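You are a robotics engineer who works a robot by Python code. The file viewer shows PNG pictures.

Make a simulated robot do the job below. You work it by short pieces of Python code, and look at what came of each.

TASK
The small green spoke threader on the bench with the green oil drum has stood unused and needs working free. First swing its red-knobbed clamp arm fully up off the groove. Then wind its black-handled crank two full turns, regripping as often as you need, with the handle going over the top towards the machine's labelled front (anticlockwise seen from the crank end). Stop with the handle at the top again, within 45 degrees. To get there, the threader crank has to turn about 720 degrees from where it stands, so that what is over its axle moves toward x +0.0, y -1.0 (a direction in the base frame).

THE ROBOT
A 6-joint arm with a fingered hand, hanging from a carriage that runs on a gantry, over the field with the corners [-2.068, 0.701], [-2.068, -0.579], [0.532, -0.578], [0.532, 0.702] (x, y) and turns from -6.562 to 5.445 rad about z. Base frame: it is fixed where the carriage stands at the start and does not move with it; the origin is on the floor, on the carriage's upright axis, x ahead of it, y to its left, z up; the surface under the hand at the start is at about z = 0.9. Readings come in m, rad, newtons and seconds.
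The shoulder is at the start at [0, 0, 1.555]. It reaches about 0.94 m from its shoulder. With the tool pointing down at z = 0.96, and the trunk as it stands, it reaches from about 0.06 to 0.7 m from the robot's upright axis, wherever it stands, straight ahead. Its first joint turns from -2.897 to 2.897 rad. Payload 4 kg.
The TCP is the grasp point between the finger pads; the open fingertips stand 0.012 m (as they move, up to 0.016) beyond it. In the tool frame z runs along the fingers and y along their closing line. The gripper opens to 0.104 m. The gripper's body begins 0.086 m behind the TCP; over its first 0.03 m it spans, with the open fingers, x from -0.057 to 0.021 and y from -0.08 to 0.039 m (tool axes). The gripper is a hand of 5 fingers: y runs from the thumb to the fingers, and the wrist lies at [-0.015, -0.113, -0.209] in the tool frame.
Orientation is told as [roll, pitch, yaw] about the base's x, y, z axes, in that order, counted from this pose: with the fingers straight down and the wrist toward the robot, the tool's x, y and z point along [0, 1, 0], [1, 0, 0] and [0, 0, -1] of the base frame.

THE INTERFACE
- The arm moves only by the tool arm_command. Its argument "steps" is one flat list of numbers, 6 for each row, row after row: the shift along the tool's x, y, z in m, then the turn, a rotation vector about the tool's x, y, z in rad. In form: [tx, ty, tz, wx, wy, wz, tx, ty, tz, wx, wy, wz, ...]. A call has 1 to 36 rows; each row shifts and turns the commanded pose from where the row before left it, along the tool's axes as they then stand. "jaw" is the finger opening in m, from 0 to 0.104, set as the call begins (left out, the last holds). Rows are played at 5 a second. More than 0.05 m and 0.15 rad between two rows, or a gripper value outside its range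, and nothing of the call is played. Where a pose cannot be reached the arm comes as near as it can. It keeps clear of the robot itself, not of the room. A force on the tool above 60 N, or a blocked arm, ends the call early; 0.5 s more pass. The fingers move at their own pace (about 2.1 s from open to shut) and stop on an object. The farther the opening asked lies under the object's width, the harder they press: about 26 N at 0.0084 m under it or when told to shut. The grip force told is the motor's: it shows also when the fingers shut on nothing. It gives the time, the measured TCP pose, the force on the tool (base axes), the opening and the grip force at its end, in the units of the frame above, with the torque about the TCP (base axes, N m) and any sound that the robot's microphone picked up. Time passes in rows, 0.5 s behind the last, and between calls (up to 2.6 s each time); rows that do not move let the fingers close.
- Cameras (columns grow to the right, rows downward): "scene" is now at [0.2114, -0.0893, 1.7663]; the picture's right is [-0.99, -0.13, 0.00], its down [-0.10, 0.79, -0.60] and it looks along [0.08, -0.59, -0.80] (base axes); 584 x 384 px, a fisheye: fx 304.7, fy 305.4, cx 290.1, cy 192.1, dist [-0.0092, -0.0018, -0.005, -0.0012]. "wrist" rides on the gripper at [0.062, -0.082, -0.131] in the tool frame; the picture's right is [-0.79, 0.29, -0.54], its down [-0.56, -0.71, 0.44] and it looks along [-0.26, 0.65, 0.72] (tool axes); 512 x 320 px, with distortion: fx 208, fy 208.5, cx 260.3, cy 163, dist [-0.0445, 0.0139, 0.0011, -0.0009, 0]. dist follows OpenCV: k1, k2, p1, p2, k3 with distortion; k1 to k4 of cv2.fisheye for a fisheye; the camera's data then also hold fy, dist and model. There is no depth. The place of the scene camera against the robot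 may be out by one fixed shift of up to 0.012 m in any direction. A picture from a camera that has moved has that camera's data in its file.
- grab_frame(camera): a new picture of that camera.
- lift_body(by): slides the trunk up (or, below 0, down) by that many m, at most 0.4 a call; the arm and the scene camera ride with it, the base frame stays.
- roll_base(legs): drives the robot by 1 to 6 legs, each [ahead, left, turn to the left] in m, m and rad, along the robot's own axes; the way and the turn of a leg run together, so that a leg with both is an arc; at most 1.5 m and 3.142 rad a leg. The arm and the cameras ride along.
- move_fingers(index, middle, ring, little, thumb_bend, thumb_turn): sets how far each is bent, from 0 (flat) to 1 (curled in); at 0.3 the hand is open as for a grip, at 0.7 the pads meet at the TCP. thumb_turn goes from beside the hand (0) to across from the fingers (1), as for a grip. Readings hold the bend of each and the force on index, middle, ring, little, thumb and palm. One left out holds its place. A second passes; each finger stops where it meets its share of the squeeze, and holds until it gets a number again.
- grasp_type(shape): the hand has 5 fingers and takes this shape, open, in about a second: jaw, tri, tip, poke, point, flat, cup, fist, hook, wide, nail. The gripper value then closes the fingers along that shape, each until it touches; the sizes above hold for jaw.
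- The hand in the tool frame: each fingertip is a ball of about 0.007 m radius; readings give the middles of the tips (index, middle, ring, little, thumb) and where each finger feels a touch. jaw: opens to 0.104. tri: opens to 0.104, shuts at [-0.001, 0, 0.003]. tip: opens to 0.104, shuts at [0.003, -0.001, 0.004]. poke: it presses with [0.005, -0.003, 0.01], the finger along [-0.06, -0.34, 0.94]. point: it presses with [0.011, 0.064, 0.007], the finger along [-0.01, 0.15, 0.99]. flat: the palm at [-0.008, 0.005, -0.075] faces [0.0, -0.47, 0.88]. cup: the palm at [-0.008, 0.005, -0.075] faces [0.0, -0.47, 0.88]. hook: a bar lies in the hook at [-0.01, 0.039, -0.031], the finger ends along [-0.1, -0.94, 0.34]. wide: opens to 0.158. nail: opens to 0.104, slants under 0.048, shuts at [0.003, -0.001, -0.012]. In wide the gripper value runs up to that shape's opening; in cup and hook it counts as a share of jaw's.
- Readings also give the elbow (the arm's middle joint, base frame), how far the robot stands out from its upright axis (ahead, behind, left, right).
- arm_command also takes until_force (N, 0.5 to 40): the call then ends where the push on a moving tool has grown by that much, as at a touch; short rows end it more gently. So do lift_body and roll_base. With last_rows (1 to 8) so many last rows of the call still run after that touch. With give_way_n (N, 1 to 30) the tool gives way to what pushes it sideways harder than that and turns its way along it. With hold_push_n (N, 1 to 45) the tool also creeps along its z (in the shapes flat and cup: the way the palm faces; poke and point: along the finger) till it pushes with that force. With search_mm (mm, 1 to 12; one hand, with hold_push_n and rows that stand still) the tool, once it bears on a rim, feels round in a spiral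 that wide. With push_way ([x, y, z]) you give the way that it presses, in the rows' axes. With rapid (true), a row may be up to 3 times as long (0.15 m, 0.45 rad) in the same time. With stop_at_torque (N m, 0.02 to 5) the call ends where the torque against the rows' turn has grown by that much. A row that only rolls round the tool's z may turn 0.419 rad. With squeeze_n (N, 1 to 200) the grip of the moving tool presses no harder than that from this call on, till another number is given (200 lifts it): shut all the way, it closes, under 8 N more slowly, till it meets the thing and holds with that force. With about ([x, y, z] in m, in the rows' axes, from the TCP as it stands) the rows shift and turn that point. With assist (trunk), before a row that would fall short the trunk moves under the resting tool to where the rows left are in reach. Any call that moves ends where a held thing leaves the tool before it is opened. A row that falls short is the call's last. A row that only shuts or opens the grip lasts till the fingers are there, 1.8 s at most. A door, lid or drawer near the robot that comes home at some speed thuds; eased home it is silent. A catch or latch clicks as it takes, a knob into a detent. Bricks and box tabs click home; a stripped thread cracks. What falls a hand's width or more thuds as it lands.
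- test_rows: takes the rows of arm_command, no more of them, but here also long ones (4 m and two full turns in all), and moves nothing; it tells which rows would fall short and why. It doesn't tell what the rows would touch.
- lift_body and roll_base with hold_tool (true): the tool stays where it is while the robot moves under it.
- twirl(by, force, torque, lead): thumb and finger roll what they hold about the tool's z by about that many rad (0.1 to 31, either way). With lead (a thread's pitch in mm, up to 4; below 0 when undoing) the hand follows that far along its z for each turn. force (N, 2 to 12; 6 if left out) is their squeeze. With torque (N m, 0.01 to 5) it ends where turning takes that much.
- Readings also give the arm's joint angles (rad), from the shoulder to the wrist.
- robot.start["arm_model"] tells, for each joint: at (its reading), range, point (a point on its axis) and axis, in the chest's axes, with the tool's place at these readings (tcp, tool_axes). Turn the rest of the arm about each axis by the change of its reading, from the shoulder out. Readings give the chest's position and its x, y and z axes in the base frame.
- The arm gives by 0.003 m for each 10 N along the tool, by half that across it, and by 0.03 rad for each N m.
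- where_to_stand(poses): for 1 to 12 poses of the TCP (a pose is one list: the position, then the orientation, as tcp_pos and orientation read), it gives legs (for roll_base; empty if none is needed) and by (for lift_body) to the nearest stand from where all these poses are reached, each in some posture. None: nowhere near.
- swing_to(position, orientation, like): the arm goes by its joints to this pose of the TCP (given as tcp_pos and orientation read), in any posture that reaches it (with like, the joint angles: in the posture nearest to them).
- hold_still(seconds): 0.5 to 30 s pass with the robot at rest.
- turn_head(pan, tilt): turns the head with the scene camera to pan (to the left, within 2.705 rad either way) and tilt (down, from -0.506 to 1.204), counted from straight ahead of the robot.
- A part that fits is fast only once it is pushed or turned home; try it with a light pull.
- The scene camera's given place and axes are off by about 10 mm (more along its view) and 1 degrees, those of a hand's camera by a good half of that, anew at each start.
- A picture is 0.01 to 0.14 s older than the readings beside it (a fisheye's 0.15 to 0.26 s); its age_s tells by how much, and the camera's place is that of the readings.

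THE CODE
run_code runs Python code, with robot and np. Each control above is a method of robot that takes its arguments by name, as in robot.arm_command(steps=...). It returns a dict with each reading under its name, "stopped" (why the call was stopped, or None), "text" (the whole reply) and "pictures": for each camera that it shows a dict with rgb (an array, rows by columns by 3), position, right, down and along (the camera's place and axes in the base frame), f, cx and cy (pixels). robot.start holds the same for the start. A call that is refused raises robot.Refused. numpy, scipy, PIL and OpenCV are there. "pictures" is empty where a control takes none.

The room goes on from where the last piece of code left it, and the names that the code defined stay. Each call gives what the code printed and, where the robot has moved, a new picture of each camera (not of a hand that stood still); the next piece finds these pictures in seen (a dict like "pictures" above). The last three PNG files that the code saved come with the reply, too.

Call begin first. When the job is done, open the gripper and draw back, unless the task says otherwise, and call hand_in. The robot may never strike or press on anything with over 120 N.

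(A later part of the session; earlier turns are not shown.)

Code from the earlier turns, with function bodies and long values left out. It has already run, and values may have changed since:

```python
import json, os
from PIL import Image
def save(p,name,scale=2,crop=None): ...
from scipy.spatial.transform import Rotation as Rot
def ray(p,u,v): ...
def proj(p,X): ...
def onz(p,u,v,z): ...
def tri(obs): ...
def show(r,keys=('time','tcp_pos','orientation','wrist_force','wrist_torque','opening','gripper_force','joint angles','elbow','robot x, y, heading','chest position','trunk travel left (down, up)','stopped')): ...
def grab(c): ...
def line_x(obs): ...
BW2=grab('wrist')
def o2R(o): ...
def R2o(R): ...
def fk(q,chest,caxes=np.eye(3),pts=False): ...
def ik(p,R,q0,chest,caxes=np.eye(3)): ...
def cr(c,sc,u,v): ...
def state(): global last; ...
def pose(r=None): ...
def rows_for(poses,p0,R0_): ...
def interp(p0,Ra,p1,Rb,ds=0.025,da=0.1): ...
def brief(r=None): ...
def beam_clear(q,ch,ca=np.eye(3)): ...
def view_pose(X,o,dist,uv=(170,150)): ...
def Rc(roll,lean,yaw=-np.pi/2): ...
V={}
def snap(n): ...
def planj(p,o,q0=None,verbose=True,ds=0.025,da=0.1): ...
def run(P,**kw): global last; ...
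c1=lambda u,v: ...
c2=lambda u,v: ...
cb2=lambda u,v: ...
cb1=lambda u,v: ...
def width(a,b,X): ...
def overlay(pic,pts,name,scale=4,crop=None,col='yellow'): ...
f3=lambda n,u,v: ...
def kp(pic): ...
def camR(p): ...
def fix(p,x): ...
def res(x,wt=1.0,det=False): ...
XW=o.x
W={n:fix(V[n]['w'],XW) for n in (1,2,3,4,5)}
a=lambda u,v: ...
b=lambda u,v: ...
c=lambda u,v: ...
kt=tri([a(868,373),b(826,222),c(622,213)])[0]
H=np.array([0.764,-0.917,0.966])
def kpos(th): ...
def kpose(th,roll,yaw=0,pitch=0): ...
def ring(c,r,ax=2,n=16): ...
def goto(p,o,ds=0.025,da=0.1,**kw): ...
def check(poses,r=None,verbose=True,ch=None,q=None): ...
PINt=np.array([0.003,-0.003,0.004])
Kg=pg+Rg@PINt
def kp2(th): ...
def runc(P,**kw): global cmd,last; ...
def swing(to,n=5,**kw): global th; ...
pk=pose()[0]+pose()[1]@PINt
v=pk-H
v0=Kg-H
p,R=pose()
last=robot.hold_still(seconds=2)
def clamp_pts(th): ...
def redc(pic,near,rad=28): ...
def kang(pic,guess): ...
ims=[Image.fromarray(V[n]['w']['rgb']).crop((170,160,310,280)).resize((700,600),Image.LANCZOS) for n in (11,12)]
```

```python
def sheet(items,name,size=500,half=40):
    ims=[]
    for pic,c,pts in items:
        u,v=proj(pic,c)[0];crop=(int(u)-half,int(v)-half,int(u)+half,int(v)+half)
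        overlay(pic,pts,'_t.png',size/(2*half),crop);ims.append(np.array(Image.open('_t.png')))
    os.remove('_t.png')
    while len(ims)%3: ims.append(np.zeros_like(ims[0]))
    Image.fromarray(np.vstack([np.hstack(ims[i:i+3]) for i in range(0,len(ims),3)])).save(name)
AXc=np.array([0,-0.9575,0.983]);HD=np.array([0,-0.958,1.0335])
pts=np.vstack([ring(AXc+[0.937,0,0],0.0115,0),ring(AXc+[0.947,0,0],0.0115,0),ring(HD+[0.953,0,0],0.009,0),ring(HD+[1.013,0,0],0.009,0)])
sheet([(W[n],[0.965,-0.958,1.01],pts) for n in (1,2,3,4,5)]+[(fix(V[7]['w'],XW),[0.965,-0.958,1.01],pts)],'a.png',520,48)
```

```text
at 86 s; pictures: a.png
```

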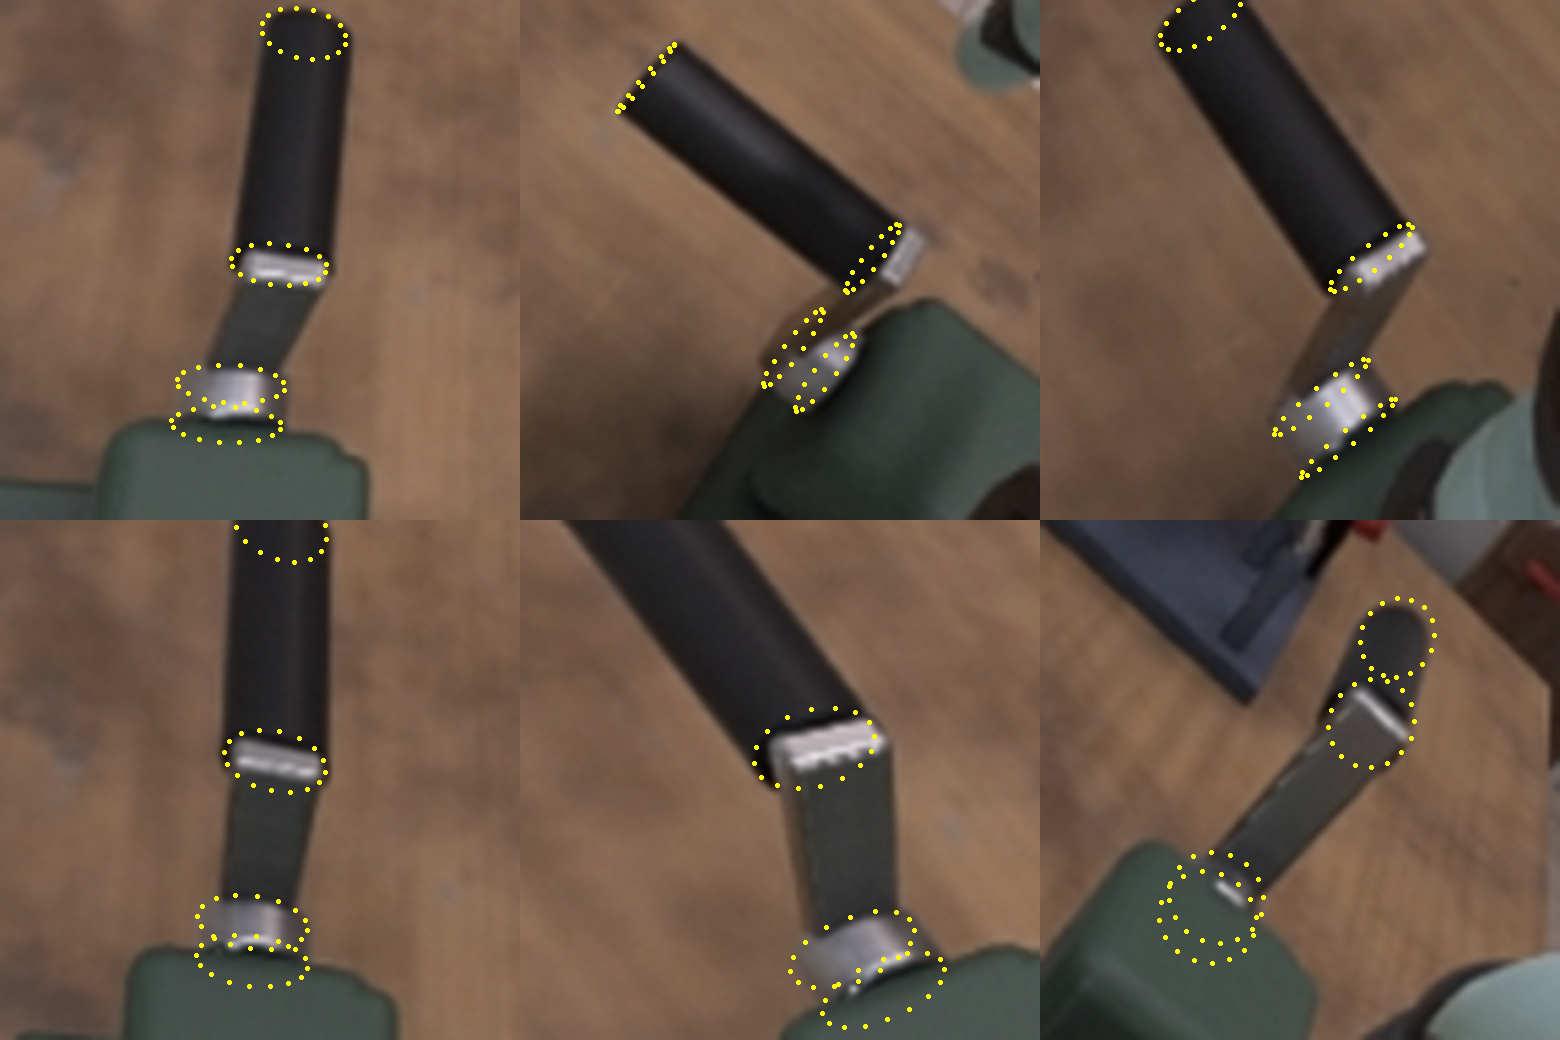

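```python
AXc=np.array([0,-0.9585,0.979]);HD=np.array([0,-0.9585,1.033])
pts=np.vstack([ring(AXc+[0.940,0,0],0.012,0),ring(AXc+[0.951,0,0],0.012,0)])
sheet([(W[n],[0.945,-0.958,0.985],pts) for n in (1,2,3,4,5)]+[(fix(BW2,XW),[0.945,-0.958,0.985],pts)],'a.png',520,26)
```

```text
at 86 s; pictures: a.png
```

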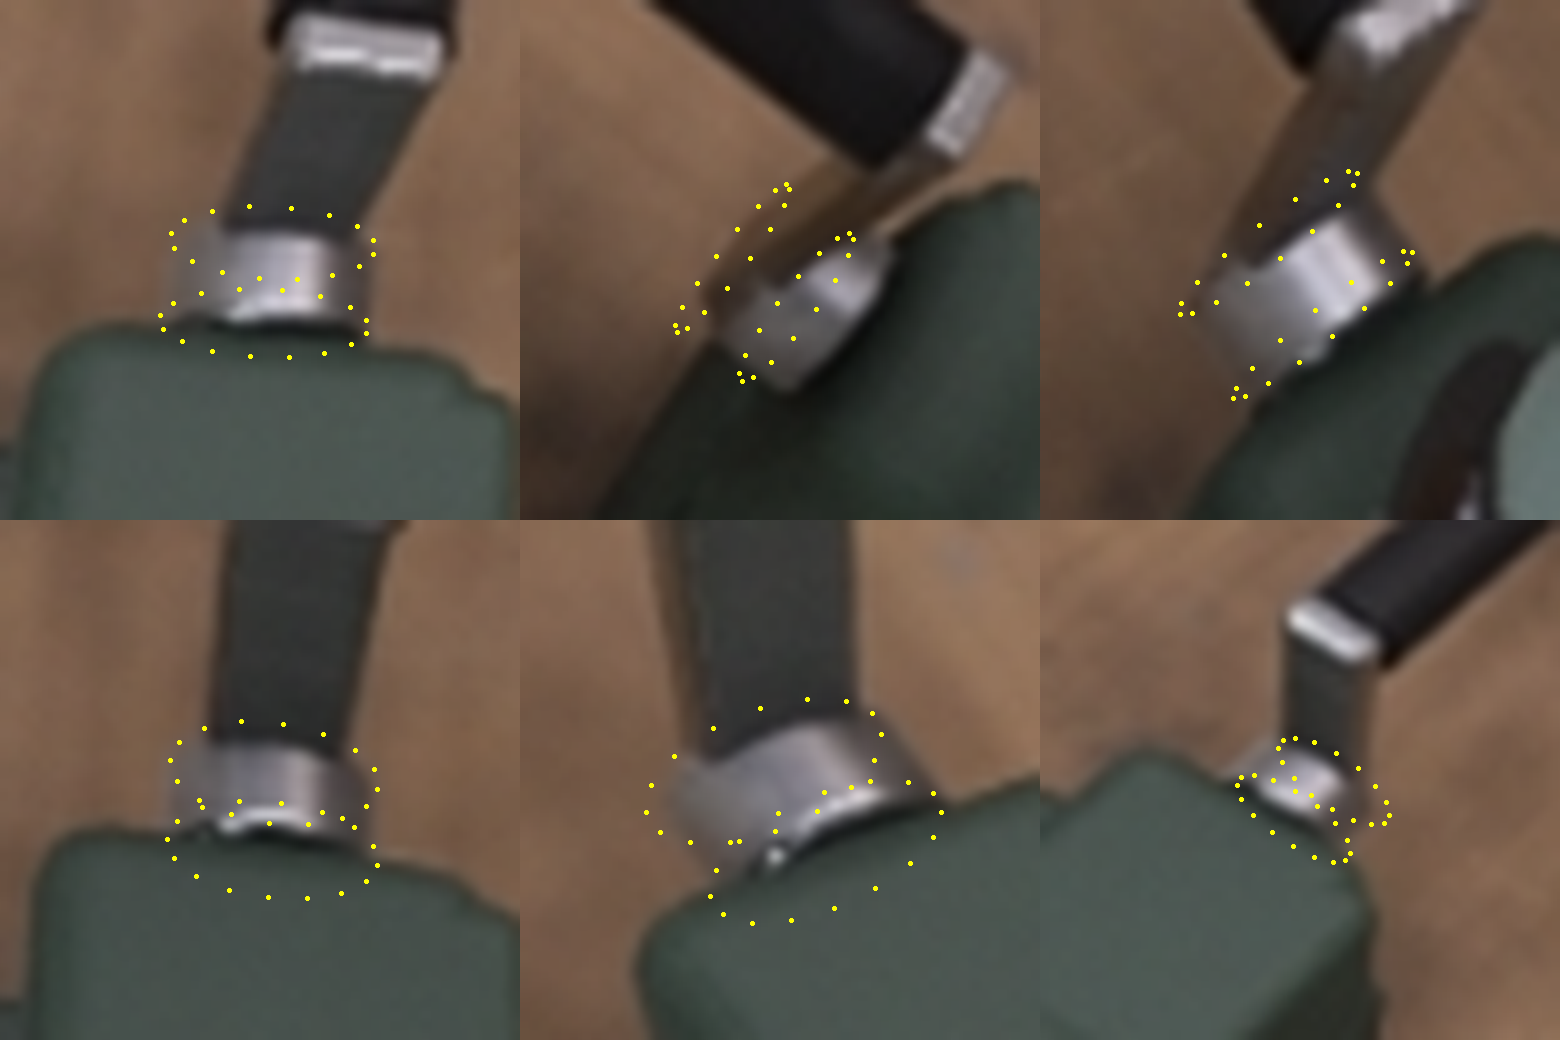

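```python
C=np.array([0.995,-0.958,0.981]);rad=0.052
circ=[C+[0,0,-0.005]+rad*np.array([0,-np.sin(a),np.cos(a)]) for a in np.arange(0,6.28,np.pi/4)]+[C+[0,0,0.10]]
for z in (1.60,1.575,1.55):
    for roll in (0,0.12):
        for lean,yaw in ((0,-1.57),(-0.08,-1.57),(0,-1.48)):
            print(z,roll,lean,yaw,end=' ');check([(p,Rc(roll,lean,yaw)) for p in circ],ch=(0.528,-0.572,z),q=np.array([0.6,0.4,0,1.0,1.0,-0.9,-0.3]))
```

```text
1.6 0 0 -1.57 err 0.017 beam 0.131 q [ 0.4   0.62  0.    1.    1.22 -0.94 -0.07] margin [2.33 1.31 0.13 0.24 1.07 2.34]
1.6 0 -0.08 -1.57 err 0.0067 beam 0.127 q [ 0.42  0.55  0.    1.11  1.16 -0.96 -0.01] margin [2.31 1.39 0.15 0.31 1.04 2.28]
1.6 0 0 -1.48 err 0.0102 beam 0.129 q [ 0.41  0.58  0.    1.08  1.16 -0.96 -0.12] margin [2.31 1.38 0.15 0.3  1.05 2.4 ]
1.6 0.12 0 -1.57 err 0.0174 beam 0.137 q [ 0.44  0.66  0.    0.96  1.2  -1.06 -0.09] margin [2.28 1.29 0.14 0.27 0.94 2.34]
1.6 0.12 -0.08 -1.57 err 0.0072 beam 0.133 q [ 0.46  0.59  0.    1.08  1.14 -1.09 -0.02] margin [2.26 1.36 0.15 0.33 0.92 2.28]
1.6 0.12 0 -1.48 err 0.011 beam 0.135 q [ 0.46  0.62  0.    1.04  1.14 -1.09 -0.13] margin [2.26 1.35 0.15 0.33 0.92 2.4 ]
1.575 0 0 -1.57 err 0.0041 beam 0.124 q [ 0.39  0.64  0.    1.05  1.33 -0.96 -0.19] margin [2.34 1.33 0.13 0.14 1.04 2.37]
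1.575 0 -0.08 -1.57 err 0.0 beam 0.121 q [ 0.41  0.58  0.    1.16  1.27 -0.99 -0.13] margin [2.32 1.49 0.44 0.2  1.02 2.44]
1.575 0 0 -1.48 err 0.0 beam 0.122 q [ 0.41  0.6   0.    1.13  1.27 -0.99 -0.25] margin [2.32 1.43 0.34 0.2  1.02 2.54]
1.575 0.12 0 -1.57 err 0.0047 beam 0.129 q [ 0.44  0.69  0.    0.99  1.32 -1.08 -0.22] margin [2.29 1.31 0.14 0.14 0.92 2.41]
1.575 0.12 -0.08 -1.57 err 0.0 beam 0.126 q [ 0.45  0.63  0.    1.11  1.27 -1.11 -0.16] margin [2.27 1.45 0.42 0.2  0.89 2.43]
1.575 0.12 0 -1.48 err 0.0 beam 0.127 q [ 0.45  0.65  0.    1.08  1.26 -1.11 -0.27] margin [2.27 1.39 0.31 0.2  0.9  2.52]
1.55 0 0 -1.57 err 0.0 beam 0.118 q [ 0.39  0.67  0.    1.09  1.43 -0.98 -0.32] margin [2.35 1.44 0.45 0.03 1.03 2.57]
1.55 0 -0.08 -1.57 err 0.0 beam 0.116 q [ 0.41  0.61  0.    1.2   1.38 -1.   -0.26] margin [2.33 1.55 0.64 0.09 1.   2.55]
1.55 0 0 -1.48 err 0.0 beam 0.117 q [ 0.4   0.63  0.    1.17  1.38 -1.   -0.37] margin [2.33 1.51 0.59 0.09 1.   2.63]
1.55 0.12 0 -1.57 err 0.0 beam 0.123 q [ 0.44  0.73  0.    1.02  1.44 -1.1  -0.36] margin [2.3  1.41 0.43 0.02 0.91 2.56]
1.55 0.12 -0.08 -1.57 err 0.0 beam 0.12 q [ 0.45  0.66  0.    1.14  1.4  -1.13 -0.31] margin [2.28 1.5  0.63 0.06 0.88 2.53]
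1.55 0.12 0 -1.48 err 0.0 beam 0.121 q [ 0.45  0.69  0.    1.1   1.4  -1.12 -0.41] margin [2.28 1.48 0.57 0.07 0.88 2.59]
at 86 s; pictures: none, as the robot has not moved
```

```python
P=planj((0.80,-0.958,1.115),(0,-0.0,-1.45)); print(np.array([x[0] for x in P])[::2])
assert min(x[0][2] for x in P)>1.09
run(P); show(last)
last=robot.roll_base(legs=[[0.188,-0.009,0]]); show(last)
```

```text
n 16 qb [ 0.43  0.57  0.    1.15  1.2  -0.99 -0.22] beam 0.124 lo [ 0.7641 -0.9763  1.0993] hi [ 0.8135 -0.9008  1.115 ]
[[ 0.7736 -0.9121  1.1014]
 [ 0.7895 -0.9328  1.1048]
 [ 0.8014 -0.9504  1.1072]
 [ 0.8091 -0.964   1.1089]
 [ 0.813  -0.9728  1.11  ]
 [ 0.8131 -0.9763  1.1109]
 [ 0.81   -0.9738  1.112 ]
 [ 0.8039 -0.9649  1.1138]]
time : 89.2
tcp_pos : [0.7997, -0.9585, 1.1156]
orientation : [-0.003, 0.002, -1.447]
wrist_force : [1.0, -0.4, 0.1]
wrist_torque : [0.0, -0.01, 0.01]
opening : 0.0447
gripper_force : 0.1
joint angles : [0.429, 0.564, 0.0, 1.15, 1.199, -0.991, -0.227]
elbow : [0.5508, -0.6664, 1.3222]
robot x, y, heading : [0.337, -0.5638, -0.0]
chest position : [0.3384, -0.5673, 1.6199]
trunk travel left (down, up) : [-0.571, 0.027]
stopped : None
time : 90.9
tcp_pos : [0.9902, -0.9645, 1.1146]
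orientation : [-0.002, 0.002, -1.444]
wrist_force : [-0.6, 0.3, 0.4]
wrist_torque : [0.01, -0.01, -0.01]
opening : 0.0447
gripper_force : 0.1
joint angles : [0.429, 0.565, 0.0, 1.147, 1.199, -0.991, -0.229]
elbow : [0.7399, -0.6733, 1.3261]
robot x, y, heading : [0.5273, -0.573, -0.006]
chest position : [0.5284, -0.5756, 1.6205]
trunk travel left (down, up) : [-0.571, 0.027]
stopped : None
at 91 s; pictures: scene, wrist
```

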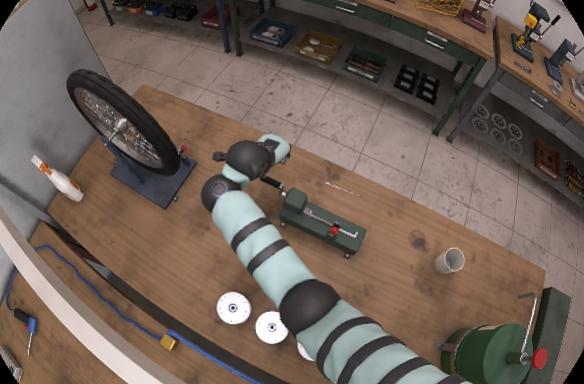

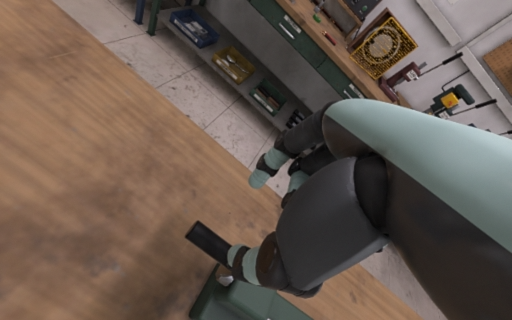

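```python
robot.grasp_type(shape='tri'); last=robot.arm_command(steps=[0]*6*4,jaw=0.05,squeeze_n=14)
last=robot.move_fingers(ring=0.0,little=0.0); last=robot.hold_still(seconds=1.5)
print(last['bend'],last['fingertips'],last['shape'],last['opening'])
goto((0.995,-0.958,1.085),Rc(0,0,-1.5),ds=0.01,until_force=4); brief()
last=robot.lift_body(by=-0.058,hold_tool=True); state(); show(last)
print(last['bend'],last['fingertips'])
snap(14)
def handle_pts(a):
    c=np.array([0,C[1],C[2]])+rad*np.array([0,-np.sin(a),np.cos(a)])
    return np.vstack([ring(c+[0.953,0,0],0.009,0),ring(c+[1.013,0,0],0.009,0)])
overlay(fix(V[14]['w'],XW),handle_pts(0),'a.png',5,(130,100,360,320))
```

```text
[0.5, 0.51, 0.72, 0.75, 0.54, 1.0] [[0.0074, 0.033, 0.004], [-0.0092, 0.0328, 0.0043], [-0.0286, 0.0172, -0.02], [-0.0454, 0.0077, -0.0327], [-0.0005, -0.0332, 0.0027]] fingers 0.0513
t 98.3 p [0.9949, -0.9569, 1.0847] o [-0.001, -0.006, -1.497] F [-0.5, 0.3, 0.0] T [0.01, 0.01, -0.03] open 0.0513 grip 0.2 ff [0.0, 0.1, 0.0, 0.0, 0.0, 0.1] stop None
time : 100.5
tcp_pos : [0.9948, -0.9576, 1.0853]
orientation : [-0.001, -0.004, -1.497]
wrist_force : [0.3, -0.4, 0.2]
wrist_torque : [0.02, 0.01, 0.04]
opening : 0.0513
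gripper_force : 0.0
joint angles : [0.394, 0.616, 0.0, 1.147, 1.358, -0.986, -0.316]
elbow : [0.7599, -0.6713, 1.283]
robot x, y, heading : [0.5256, -0.5752, -0.007]
chest position : [0.5303, -0.5768, 1.5654]
trunk travel left (down, up) : [-0.513, 0.085]
stopped : None
[0.5, 0.51, 0.2, 0.26, 0.48, 1.0] [[0.0074, 0.033, 0.004], [-0.0092, 0.0328, 0.0043], [-0.0332, 0.0741, -0.0121], [-0.056, 0.0589, -0.0271], [-0.0005, -0.0332, 0.0027]]
at 100 s; pictures: scene, wrist, a.png
```

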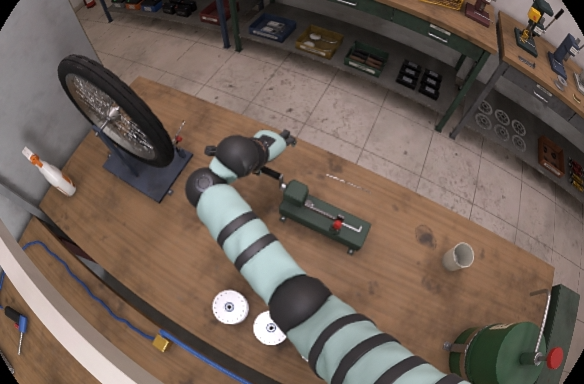

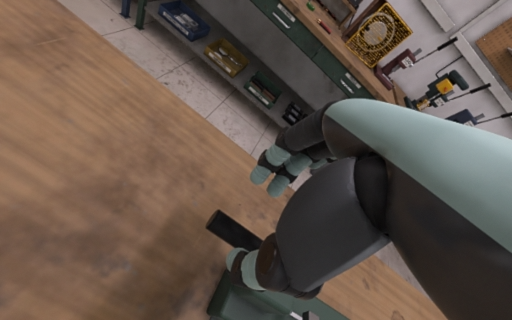

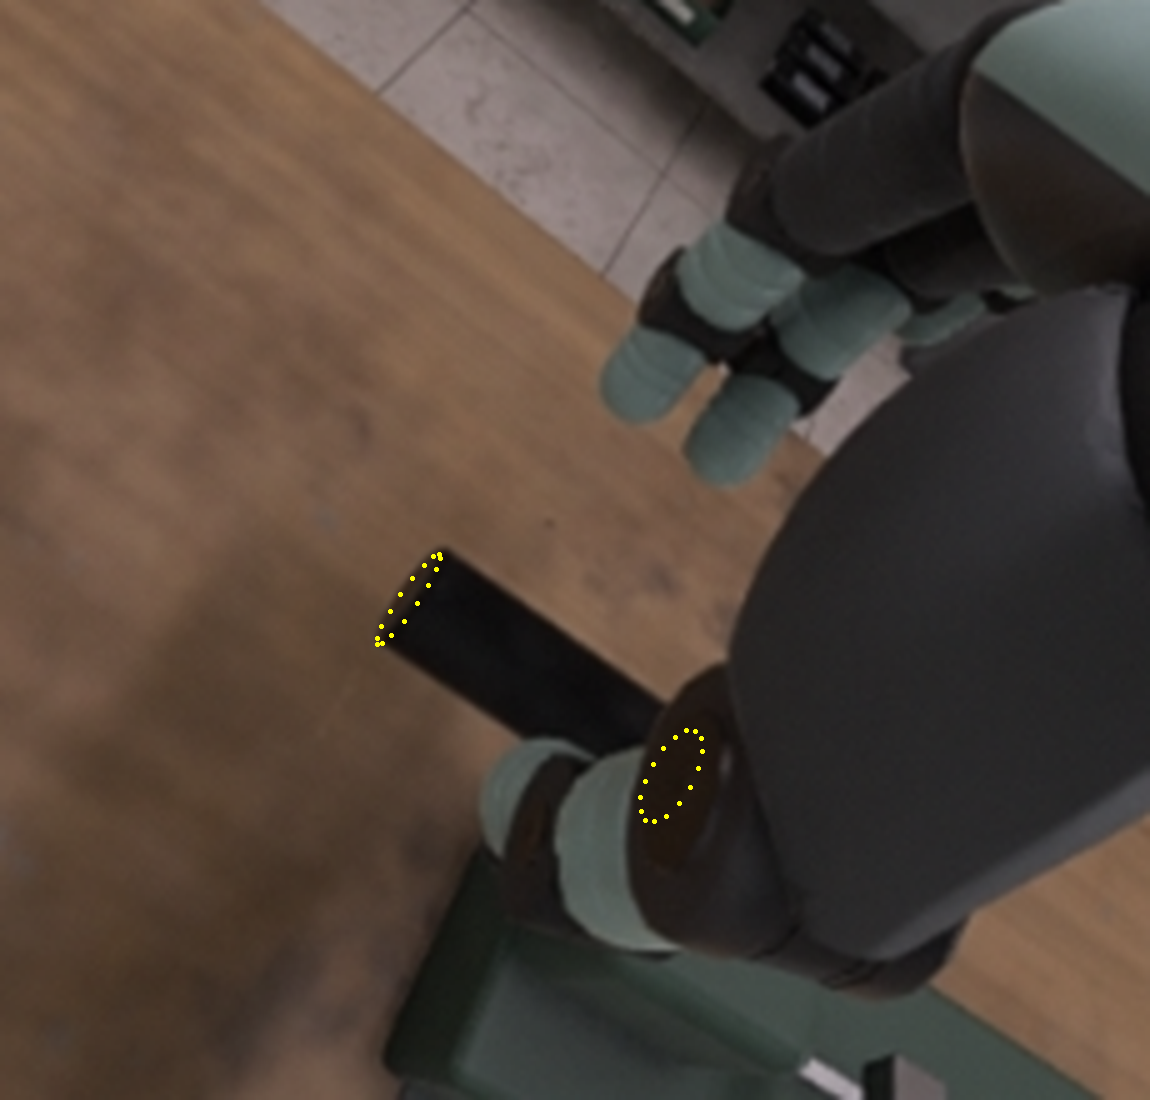

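```python
last=robot.hold_still(seconds=3); print(last['bend'],last['fingertips'])
Rk=Rc(0,0,-1.5)
def hpos(a): return C+rad*np.array([0,-np.sin(a),np.cos(a)])
HT=np.array([0,0,-0.004])   # handle centre in tool frame
print(check([(hpos(a)-Rk@HT,Rk) for a in np.arange(0,6.3,0.4)])[0])
goto(hpos(0)-Rk@HT,Rk,ds=0.008,until_force=4); brief(); state(); print(last['bend'],last['fingertips'])
snap(15)
overlay(fix(V[15]['w'],XW),handle_pts(0),'a.png',5,(130,100,360,320))
```

```text
[0.5, 0.51, 0.01, 0.0, 0.57, 1.0] [[0.0074, 0.033, 0.004], [-0.0092, 0.0328, 0.0043], [-0.0353, 0.0965, -0.0228], [-0.0591, 0.0739, -0.0355], [-0.0005, -0.0332, 0.0027]]
err 0.0 beam 0.123 q [ 0.38  0.54  0.    1.06  1.16 -0.94 -0.06] margin [2.34 1.49 0.49 0.28 1.07 2.58]
4.698464466305219e-08
t 106.1 p [0.9951, -0.9578, 1.0306] o [-0.001, 0.005, -1.505] F [0.1, 0.4, 0.1] T [0.04, -0.01, -0.01] open 0.0508 grip 0.0 ff [0.1, 0.0, 0.0, 0.0, 0.0, 0.1] stop None
[0.5, 0.51, 0.0, 0.0, 0.57, 1.0] [[0.0074, 0.033, 0.004], [-0.0092, 0.0328, 0.0043], [-0.0348, 0.0966, -0.0245], [-0.06, 0.0757, -0.0366], [-0.0005, -0.0332, 0.0027]]
at 107 s; pictures: scene, wrist, a.png
```

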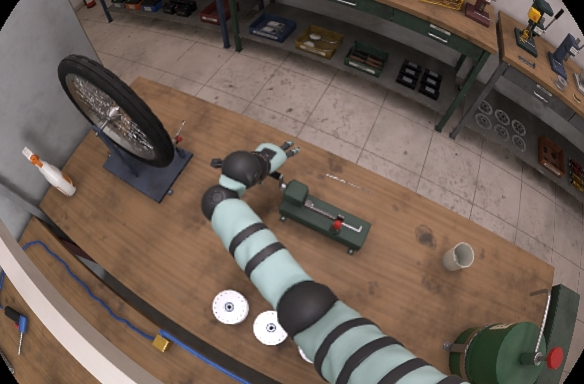

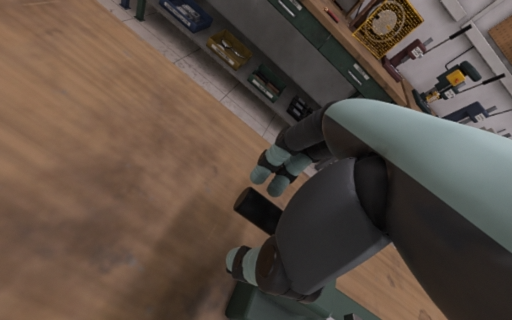

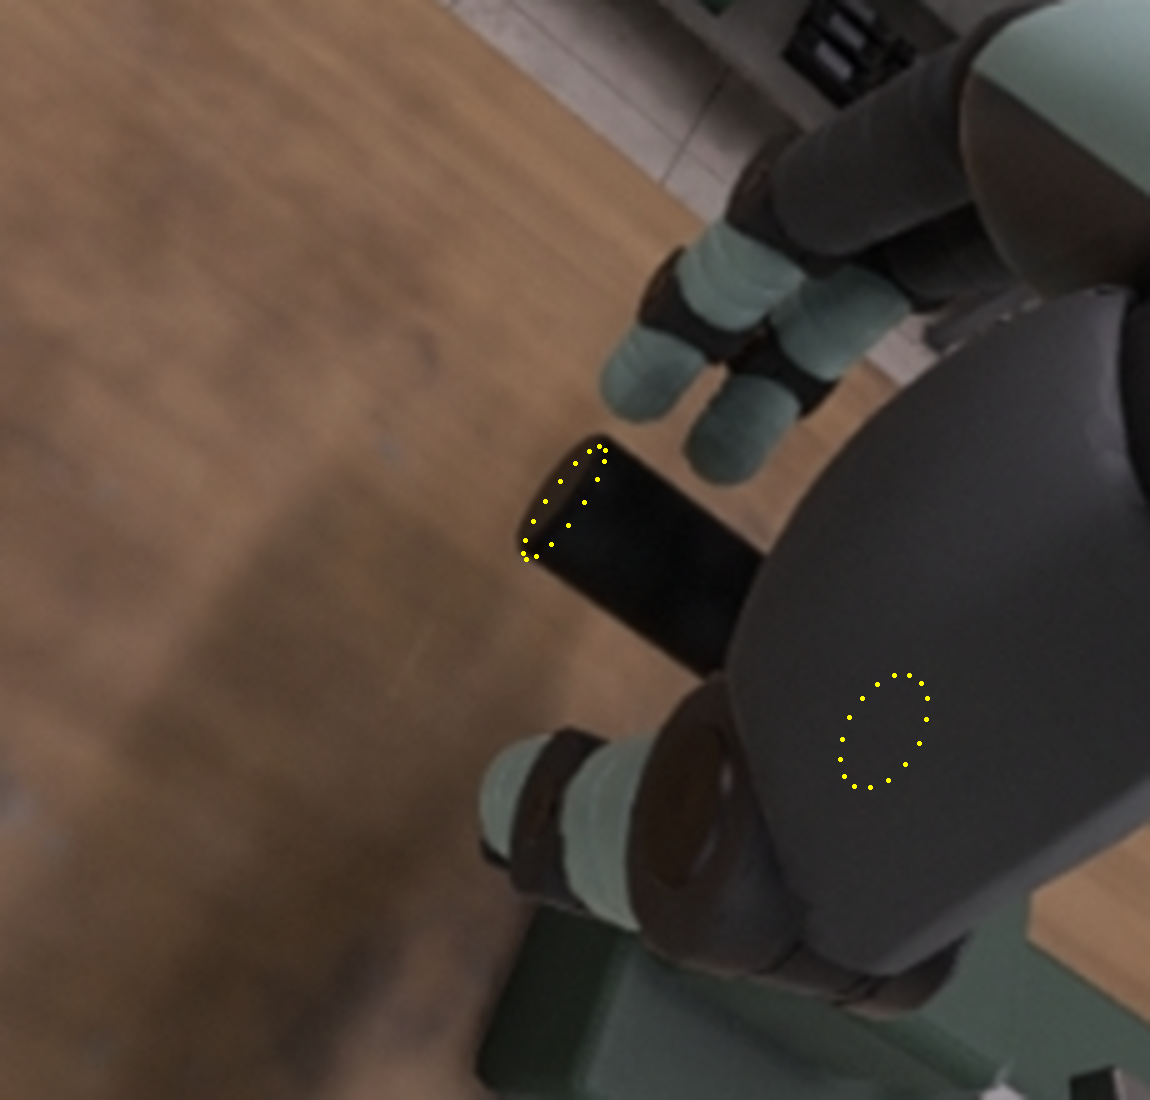

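```python
C=np.array([0.998,-0.958,0.981]);Rk=Rc(0,0,-1.45)
goto(hpos(0)-Rk@HT,Rk,ds=0.003); brief()
last=robot.move_fingers(index=0.75,middle=0.75,thumb_bend=0.75); brief()
last=robot.hold_still(seconds=2); print(last['text'])
snap(16)
overlay(fix(V[16]['w'],XW),handle_pts(0),'a.png',5,(130,100,360,320))
```

```text
t 107.5 p [0.9978, -0.957, 1.0274] o [0.0, -0.001, -1.448] F [-0.3, -0.6, -0.2] T [-0.01, -0.02, -0.01] open 0.0508 grip 0.1 ff [0.0, 0.0, 0.0, 0.0, 0.0, 0.1] stop None
t 108.8 p [0.9971, -0.9569, 1.0248] o [-0.002, 0.001, -1.446] F [-1.1, 2.7, -0.4] T [-0.01, -0.01, -0.02] open 0.0065 grip 6.7 ff [3.3, 2.6, 0.0, 0.0, 7.8, 0.0] stop None
    touch: [[0.0074, 0.0114, -0.0017], [-0.0091, 0.0089, -0.0019], -, -, [0.0039, -0.0062, -0.0041]]
time: 110.8
tcp_pos: [0.9973, -0.9573, 1.0248]
orientation: [-0.002, -0.001, -1.446]
wrist_force: [0.8, 3.0, -0.3]
mean force: [-0.07, 2.2, 0.05]
wrist_torque: [0.0, 0.03, -0.01]
opening: 0.0066
gripper_force: 7.5
shape: fingers
bend: [0.67, 0.68, 0.0, 0.0, 0.71, 1.0]
finger forces: [3.3, 3.4, 0.0, 0.1, 8.2, 0.0]
fingertips: [[0.0067, 0.0136, 0.0024], [-0.0101, 0.0126, 0.0009], [-0.0348, 0.0966, -0.0245], [-0.0602, 0.0772, -0.0392], [0.0044, -0.0086, 0.0036]]
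touch: [[0.0075, 0.0102, -0.0019], [-0.0091, 0.0079, -0.0018], -, -, [0.0027, -0.0065, -0.0036]]
joint angles: [0.415, 0.546, 0.0, 1.056, 1.066, -0.937, -0.045]
elbow: [0.7391, -0.6686, 1.2623]
trunk travel left (down, up): [-0.513, 0.085]
robot x, y, heading: [0.5256, -0.5752, -0.007]
stands out: [0.535, 0.097, 0.094, 0.49]
chest position: [0.5301, -0.5765, 1.5653]
chest axes: [[1.0, -0.0027, -0.0003], [0.0027, 1.0, 0.0005], [0.0003, -0.0005, 1.0]]
head pan, tilt: [-1.098, 1.148]
at 111 s; pictures: scene, wrist, a.png
```

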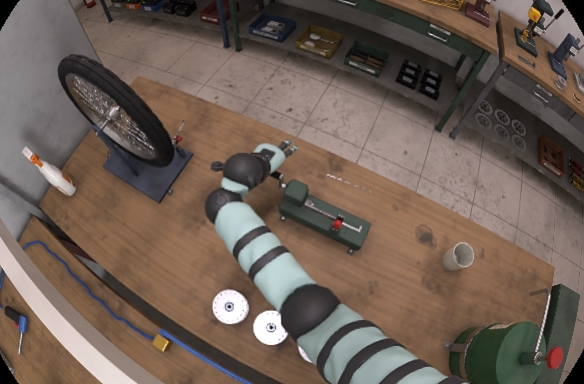

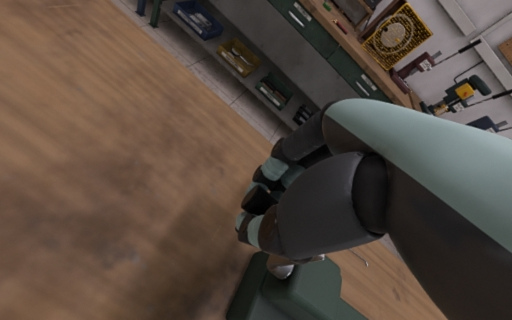

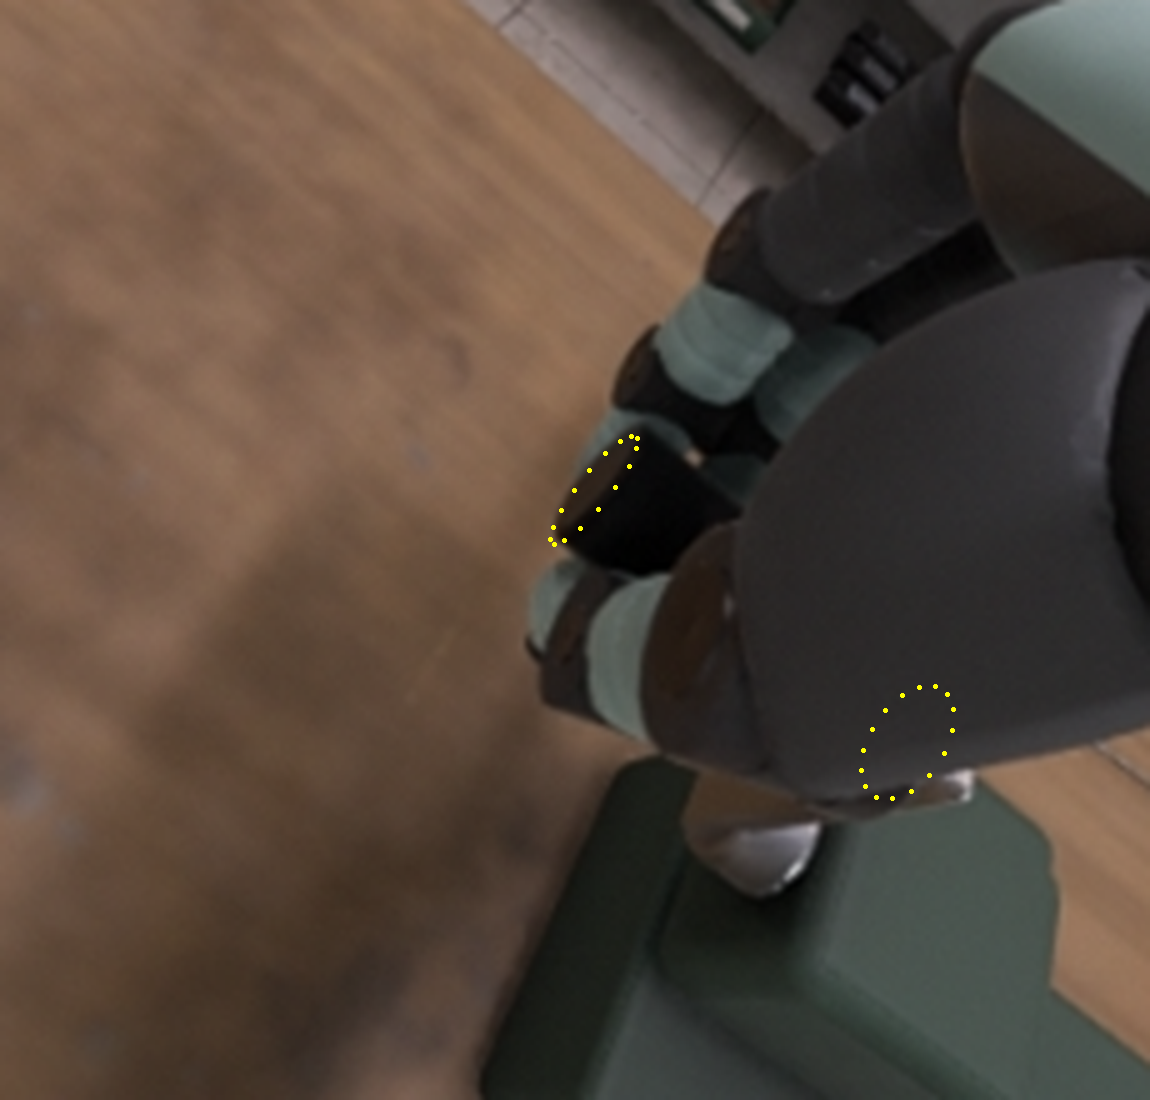

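```python
pg,Rg=pose(); cmd=(pg,Rg); ang=0.0
HT=np.array([0,0.001,-0.0075]); off=pg-hpos(0); print(off)
LOG=[]
def cpose(a): return hpos(a)+off,Rg
def crank(to_deg,step=6,**kw):
    global ang
    to=np.radians(to_deg);n=int(np.ceil(abs(to-ang)/np.radians(step)-1e-6))
    runc([cpose(a) for a in np.linspace(ang,to,n+1)[1:]],**kw); ang=to
    F=np.array(last['wrist_force']);er=np.array([0,-np.sin(ang),np.cos(ang)]);et=np.array([0,-np.cos(ang),-np.sin(ang)])
    lag=pose()[0]-cmd[0]
    LOG.append((to_deg,pose()[0],F,last.get('touch'),last['fingertips']))
    print(f"a {to_deg} Fr {F@er:.1f} Ft {F@et:.1f} Fx {F[0]:.1f} lag r {1e3*lag@er:.1f} t {1e3*lag@et:.1f} T {last['wrist_torque']} z {last['tcp_pos'][2]} open {last['opening']} ff {last['finger forces']} stop {last['stopped']}")
    print('    touch',last.get('touch'))
    for l in last['text'].split('\n'):
        if any(w in l.lower() for w in ('sound','heard','short','click','thud')): print('   ',l)
    return F
for d in (12,30,50,70):
    F=crank(d)
    if np.linalg.norm(F)>14 or last['stopped']: break
snap(17)
overlay(fix(V[17]['w'],XW),handle_pts(ang),'a.png',5,(130,100,360,320))
```

```text
[-0.0007  0.0007 -0.0082]
a 12 Fr -0.3 Ft -5.8 Fx 1.0 lag r -0.5 t -2.7 T [0.0, -0.02, 0.03] z 1.0237 open 0.005 ff [2.8, 2.5, 0.1, 0.0, 7.6, 0.0] stop None
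    touch [[0.0076, 0.0095, -0.004], [-0.0099, 0.0074, -0.0033], None, None, [0.0028, -0.0059, -0.005]]
a 30 Fr -3.2 Ft -5.3 Fx 0.7 lag r -1.6 t -3.0 T [-0.01, 0.02, 0.02] z 1.0179 open 0.003 ff [2.0, 2.2, 0.1, 0.1, 7.5, 0.0] stop None
    touch [[0.0072, 0.0091, -0.0048], [-0.0101, 0.0062, -0.0048], None, None, [0.0026, -0.0071, -0.0077]]
a 50 Fr -6.2 Ft -4.8 Fx -0.4 lag r -1.9 t -1.8 T [-0.05, -0.01, 0.01] z 1.0064 open 0.0018 ff [1.1, 1.7, 0.1, 0.0, 8.7, 0.1] stop None
    touch [[0.0071, 0.0078, -0.0072], [-0.0101, 0.004, -0.0067], None, None, [0.0037, -0.0094, -0.0093]]
a 70 Fr -6.5 Ft -3.7 Fx 0.5 lag r -1.7 t -4.5 T [-0.06, -0.01, 0.03] z 0.9942 open 0.0001 ff [0.0, 1.5, 0.1, 0.1, 9.0, 0.0] stop None
    touch [None, [-0.0099, 0.0008, -0.0099], None, None, [0.0032, -0.0077, -0.0096]]
at 115 s; pictures: scene, wrist, a.png
```

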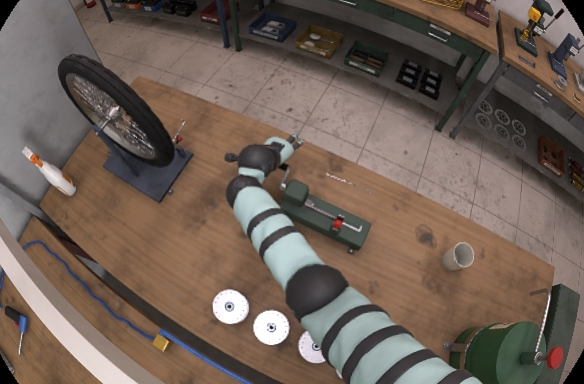

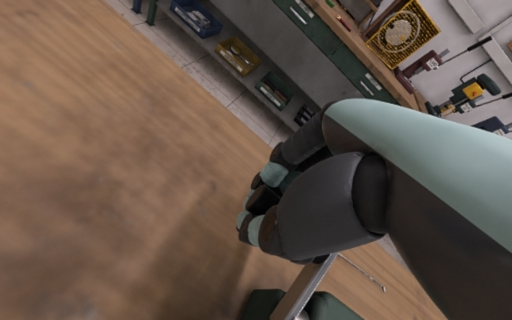

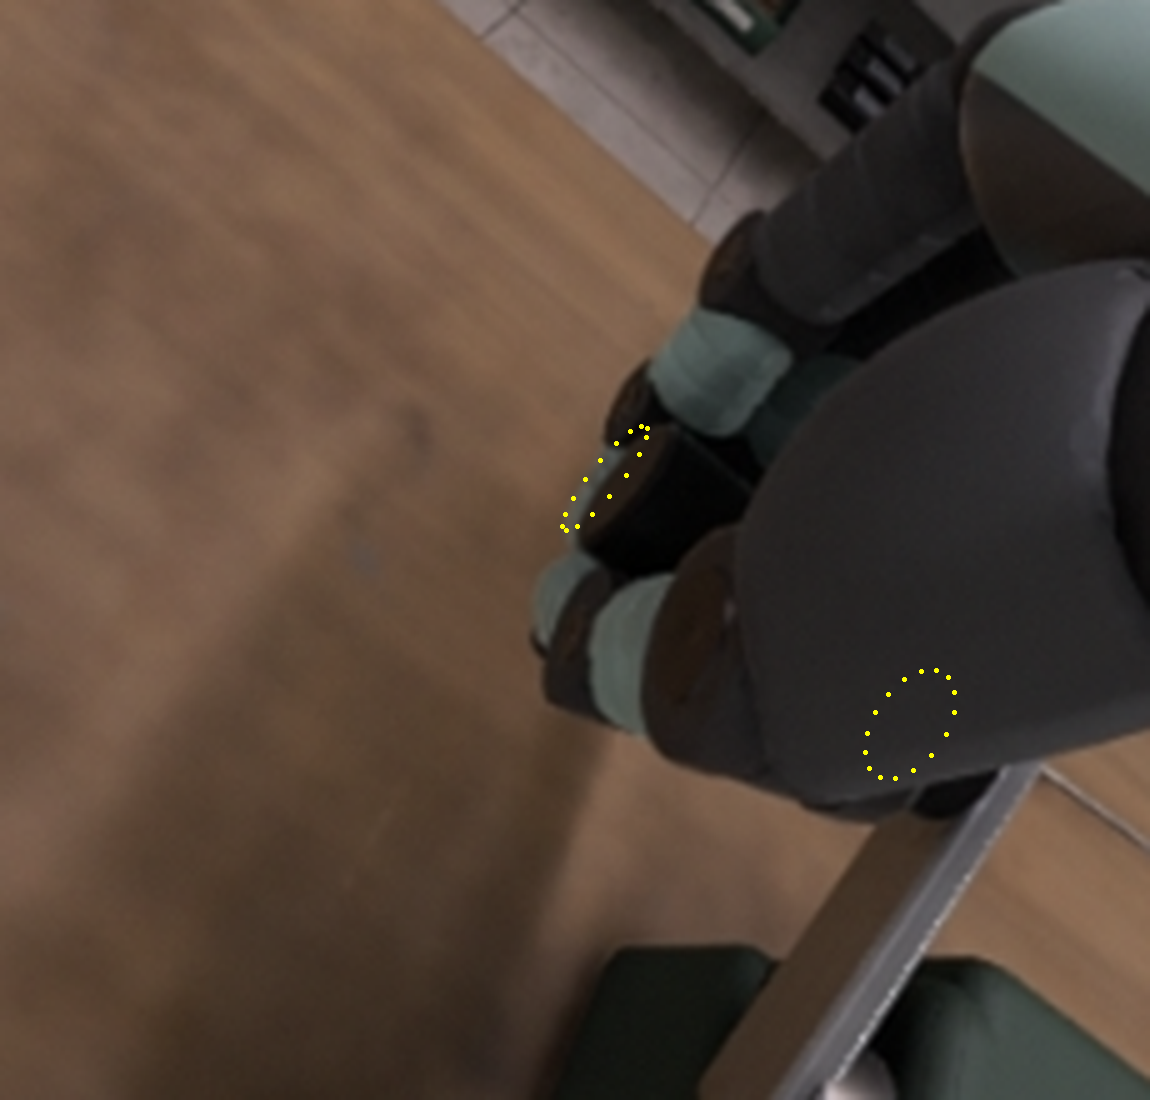

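```python
print(last['bend'],last['fingertips'])
last=robot.move_fingers(index=0.53,middle=0.53,thumb_bend=0.53); last=robot.hold_still(seconds=2); brief(); print(last['bend'],last['fingertips'])
snap(18)
p,R=pose(); cmd=(p,R)
runc(interp(p,R,p+[0,0,0.03],R,ds=0.008)); state(); brief()
snap(19)
ims=[]
for n in (18,19):
    overlay(fix(V[n]['w'],XW),handle_pts(np.radians(60)),'_t.png',4,(160,130,360,320));ims.append(np.array(Image.open('_t.png')))
os.remove('_t.png');Image.fromarray(np.hstack(ims)).save('a.png')
```

```text
[0.72, 0.74, 0.0, 0.0, 0.7, 1.0] [[0.0063, 0.0033, -0.0015], [-0.0098, 0.002, -0.0046], [-0.0348, 0.0966, -0.0245], [-0.0602, 0.0772, -0.0392], [0.0044, -0.0063, 0.0026]]
t 118.2 p [0.998, -1.0058, 0.9934] o [-0.001, -0.002, -1.448] F [0.4, 0.2, -0.3] T [-0.02, 0.02, -0.01] open 0.0448 grip 0.1 ff [0.0, 0.1, 0.1, 0.0, 0.1, 0.0] stop None
[0.53, 0.53, 0.0, 0.0, 0.57, 1.0] [[0.0085, 0.0287, 0.0038], [-0.0097, 0.0285, 0.0041], [-0.0348, 0.0966, -0.0245], [-0.0602, 0.0772, -0.0392], [-0.0007, -0.0304, 0.0019]]
t 119.8 p [0.9982, -1.0067, 1.0226] o [-0.001, -0.002, -1.448] F [0.2, 0.2, 0.3] T [0.01, -0.01, 0.04] open 0.0449 grip 0.1 ff [0.0, 0.0, 0.0, 0.0, 0.1, 0.0] stop None
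at 120 s; pictures: scene, wrist, a.png
```

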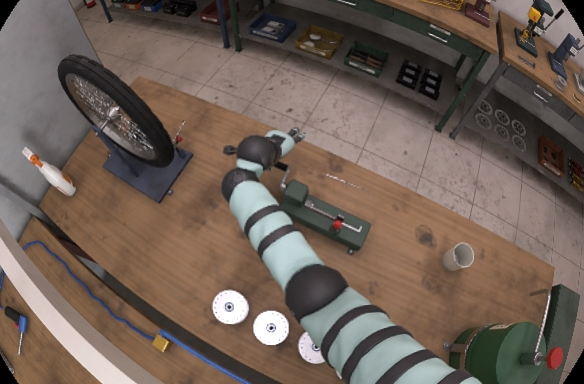

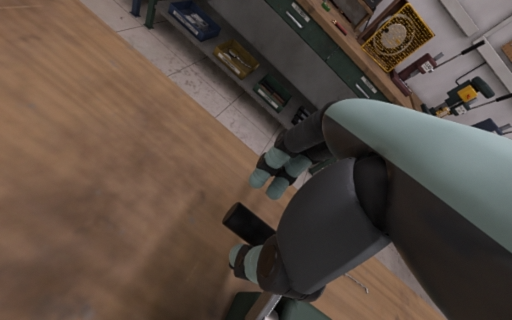

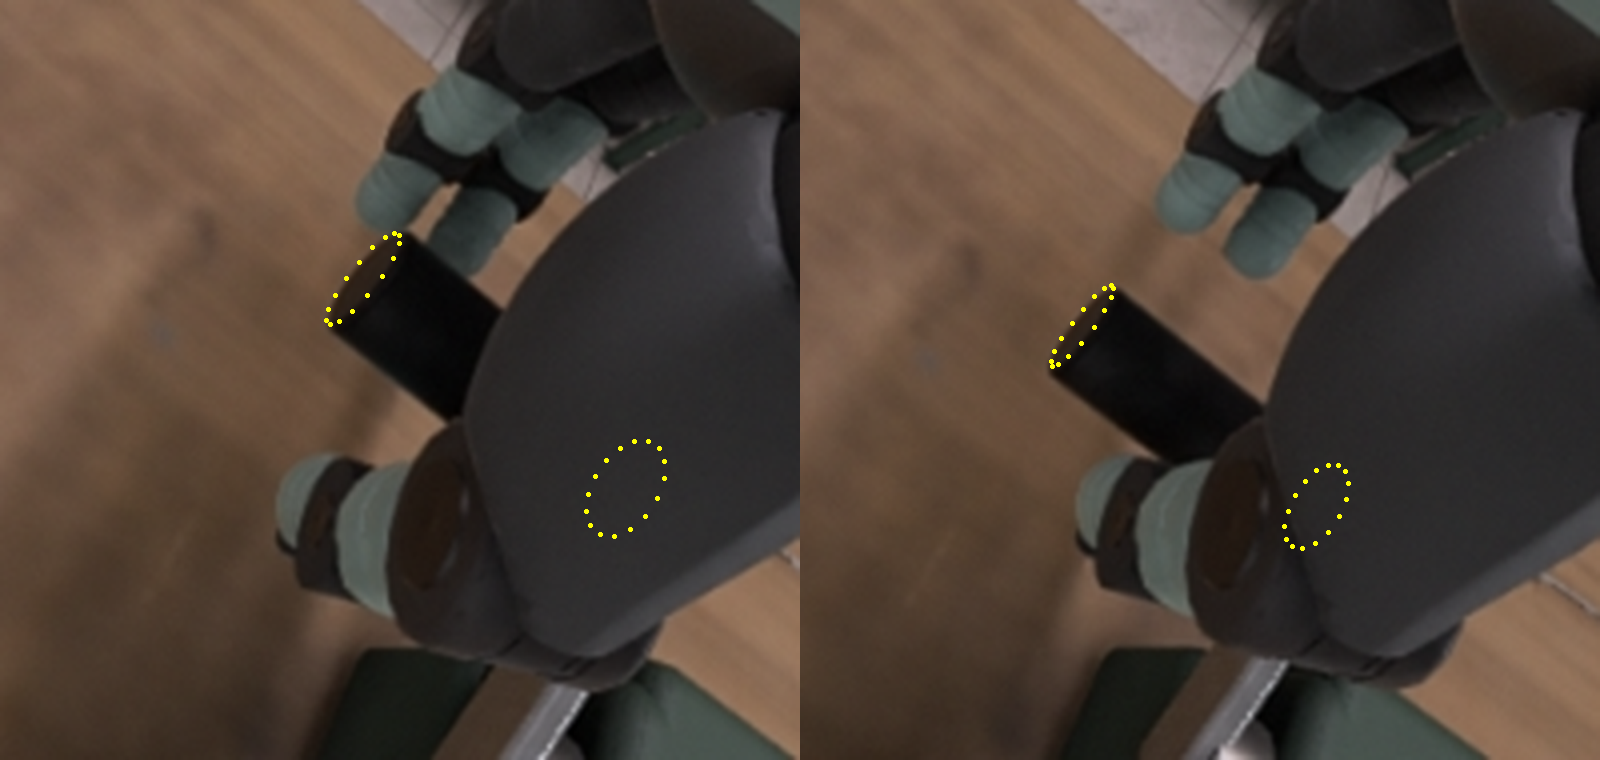

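```python
ang=np.radians(60)
runc(interp(*cmd,hpos(ang)+[0,0,0.023],Rg,ds=0.008))
last=robot.move_fingers(index=0.66,middle=0.66,thumb_bend=0.665); last=robot.hold_still(seconds=1.5); brief(); print(last['bend'],last['fingertips'])
print(pose()[0]-cmd[0])
```

```text
t 123.0 p [0.9975, -1.0043, 1.0308] o [-0.001, -0.002, -1.448] F [0.4, -0.2, 0.4] T [0.01, -0.02, 0.01] open 0.0106 grip 0.0 ff [0.0, 0.0, 0.0, 0.1, 0.0, 0.0] stop None
[0.66, 0.66, 0.0, 0.0, 0.68, 1.0] [[0.0059, 0.0129, 0.0044], [-0.0101, 0.0117, 0.0038], [-0.0348, 0.0966, -0.0245], [-0.0602, 0.0772, -0.0392], [0.001, -0.0132, 0.0032]]
[-0.0005 -0.0013  0.0008]
at 123 s; pictures: scene, wrist
```

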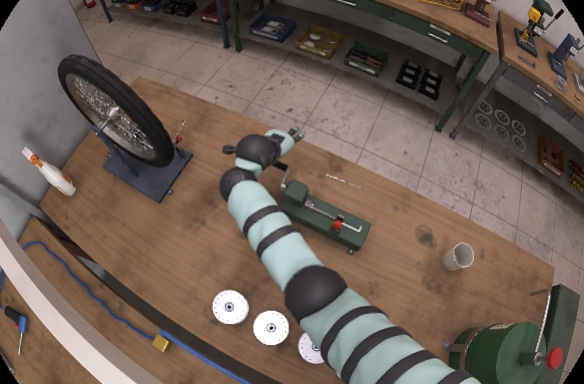

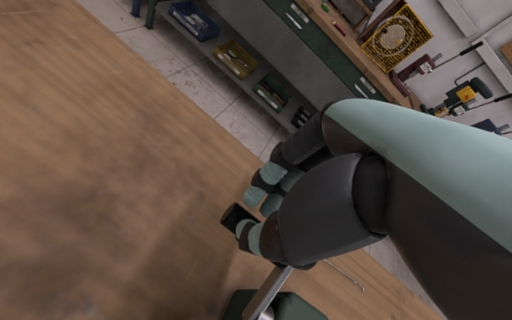

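```python
off=np.array([-0.0005,0.0005,0.0115])
runc(interp(*cmd,hpos(ang)+off,Rg,ds=0.004)); brief()
for d in (75,95,115):
    F=crank(d); print('    tips',np.array(last['fingertips'])[[0,1,4]].tolist())
    if np.linalg.norm(F)>14 or last['stopped']: break
snap(20)
overlay(fix(V[20]['w'],XW),handle_pts(ang),'a.png',5,(130,100,360,320))
```

```text
t 124.1 p [0.9966, -1.0031, 1.0192] o [-0.003, -0.002, -1.448] F [-0.9, 0.2, 1.8] T [-0.01, 0.04, -0.02] open 0.0164 grip 2.8 ff [2.0, 0.6, 0.0, 0.0, 2.6, 0.1] stop None
    touch: [[0.007, 0.008, 0.0061], [-0.0087, 0.0057, 0.0058], -, -, [0.0, -0.0114, 0.0057]]
a 75 Fr -1.0 Ft -2.4 Fx -2.0 lag r -0.7 t -0.1 T [0.0, 0.03, 0.02] z 1.0059 open 0.0134 ff [1.9, 0.8, 0.1, 0.1, 4.8, 0.0] stop None
    touch [[0.0075, 0.0103, 0.007], [-0.0092, 0.0089, 0.0067], None, None, [0.0005, -0.0076, 0.0055]]
    tips [[0.0074, 0.0148, 0.0049], [-0.0096, 0.013, 0.0047], [0.0009, -0.0134, 0.0031]]
a 95 Fr -0.3 Ft 0.2 Fx -0.5 lag r -0.5 t -6.6 T [0.03, 0.02, -0.02] z 0.9946 open 0.0042 ff [0.0, 0.0, 0.1, 0.1, 0.1, 0.0] stop stopped in row 4: the held thing left the tool; the commanded pose is now the measured one
    touch None
    tips [[0.0063, 0.0124, 0.0037], [-0.0101, 0.0131, 0.0049], [0.0028, -0.0062, 0.0014]]
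at 126 s; pictures: scene, wrist, a.png
```

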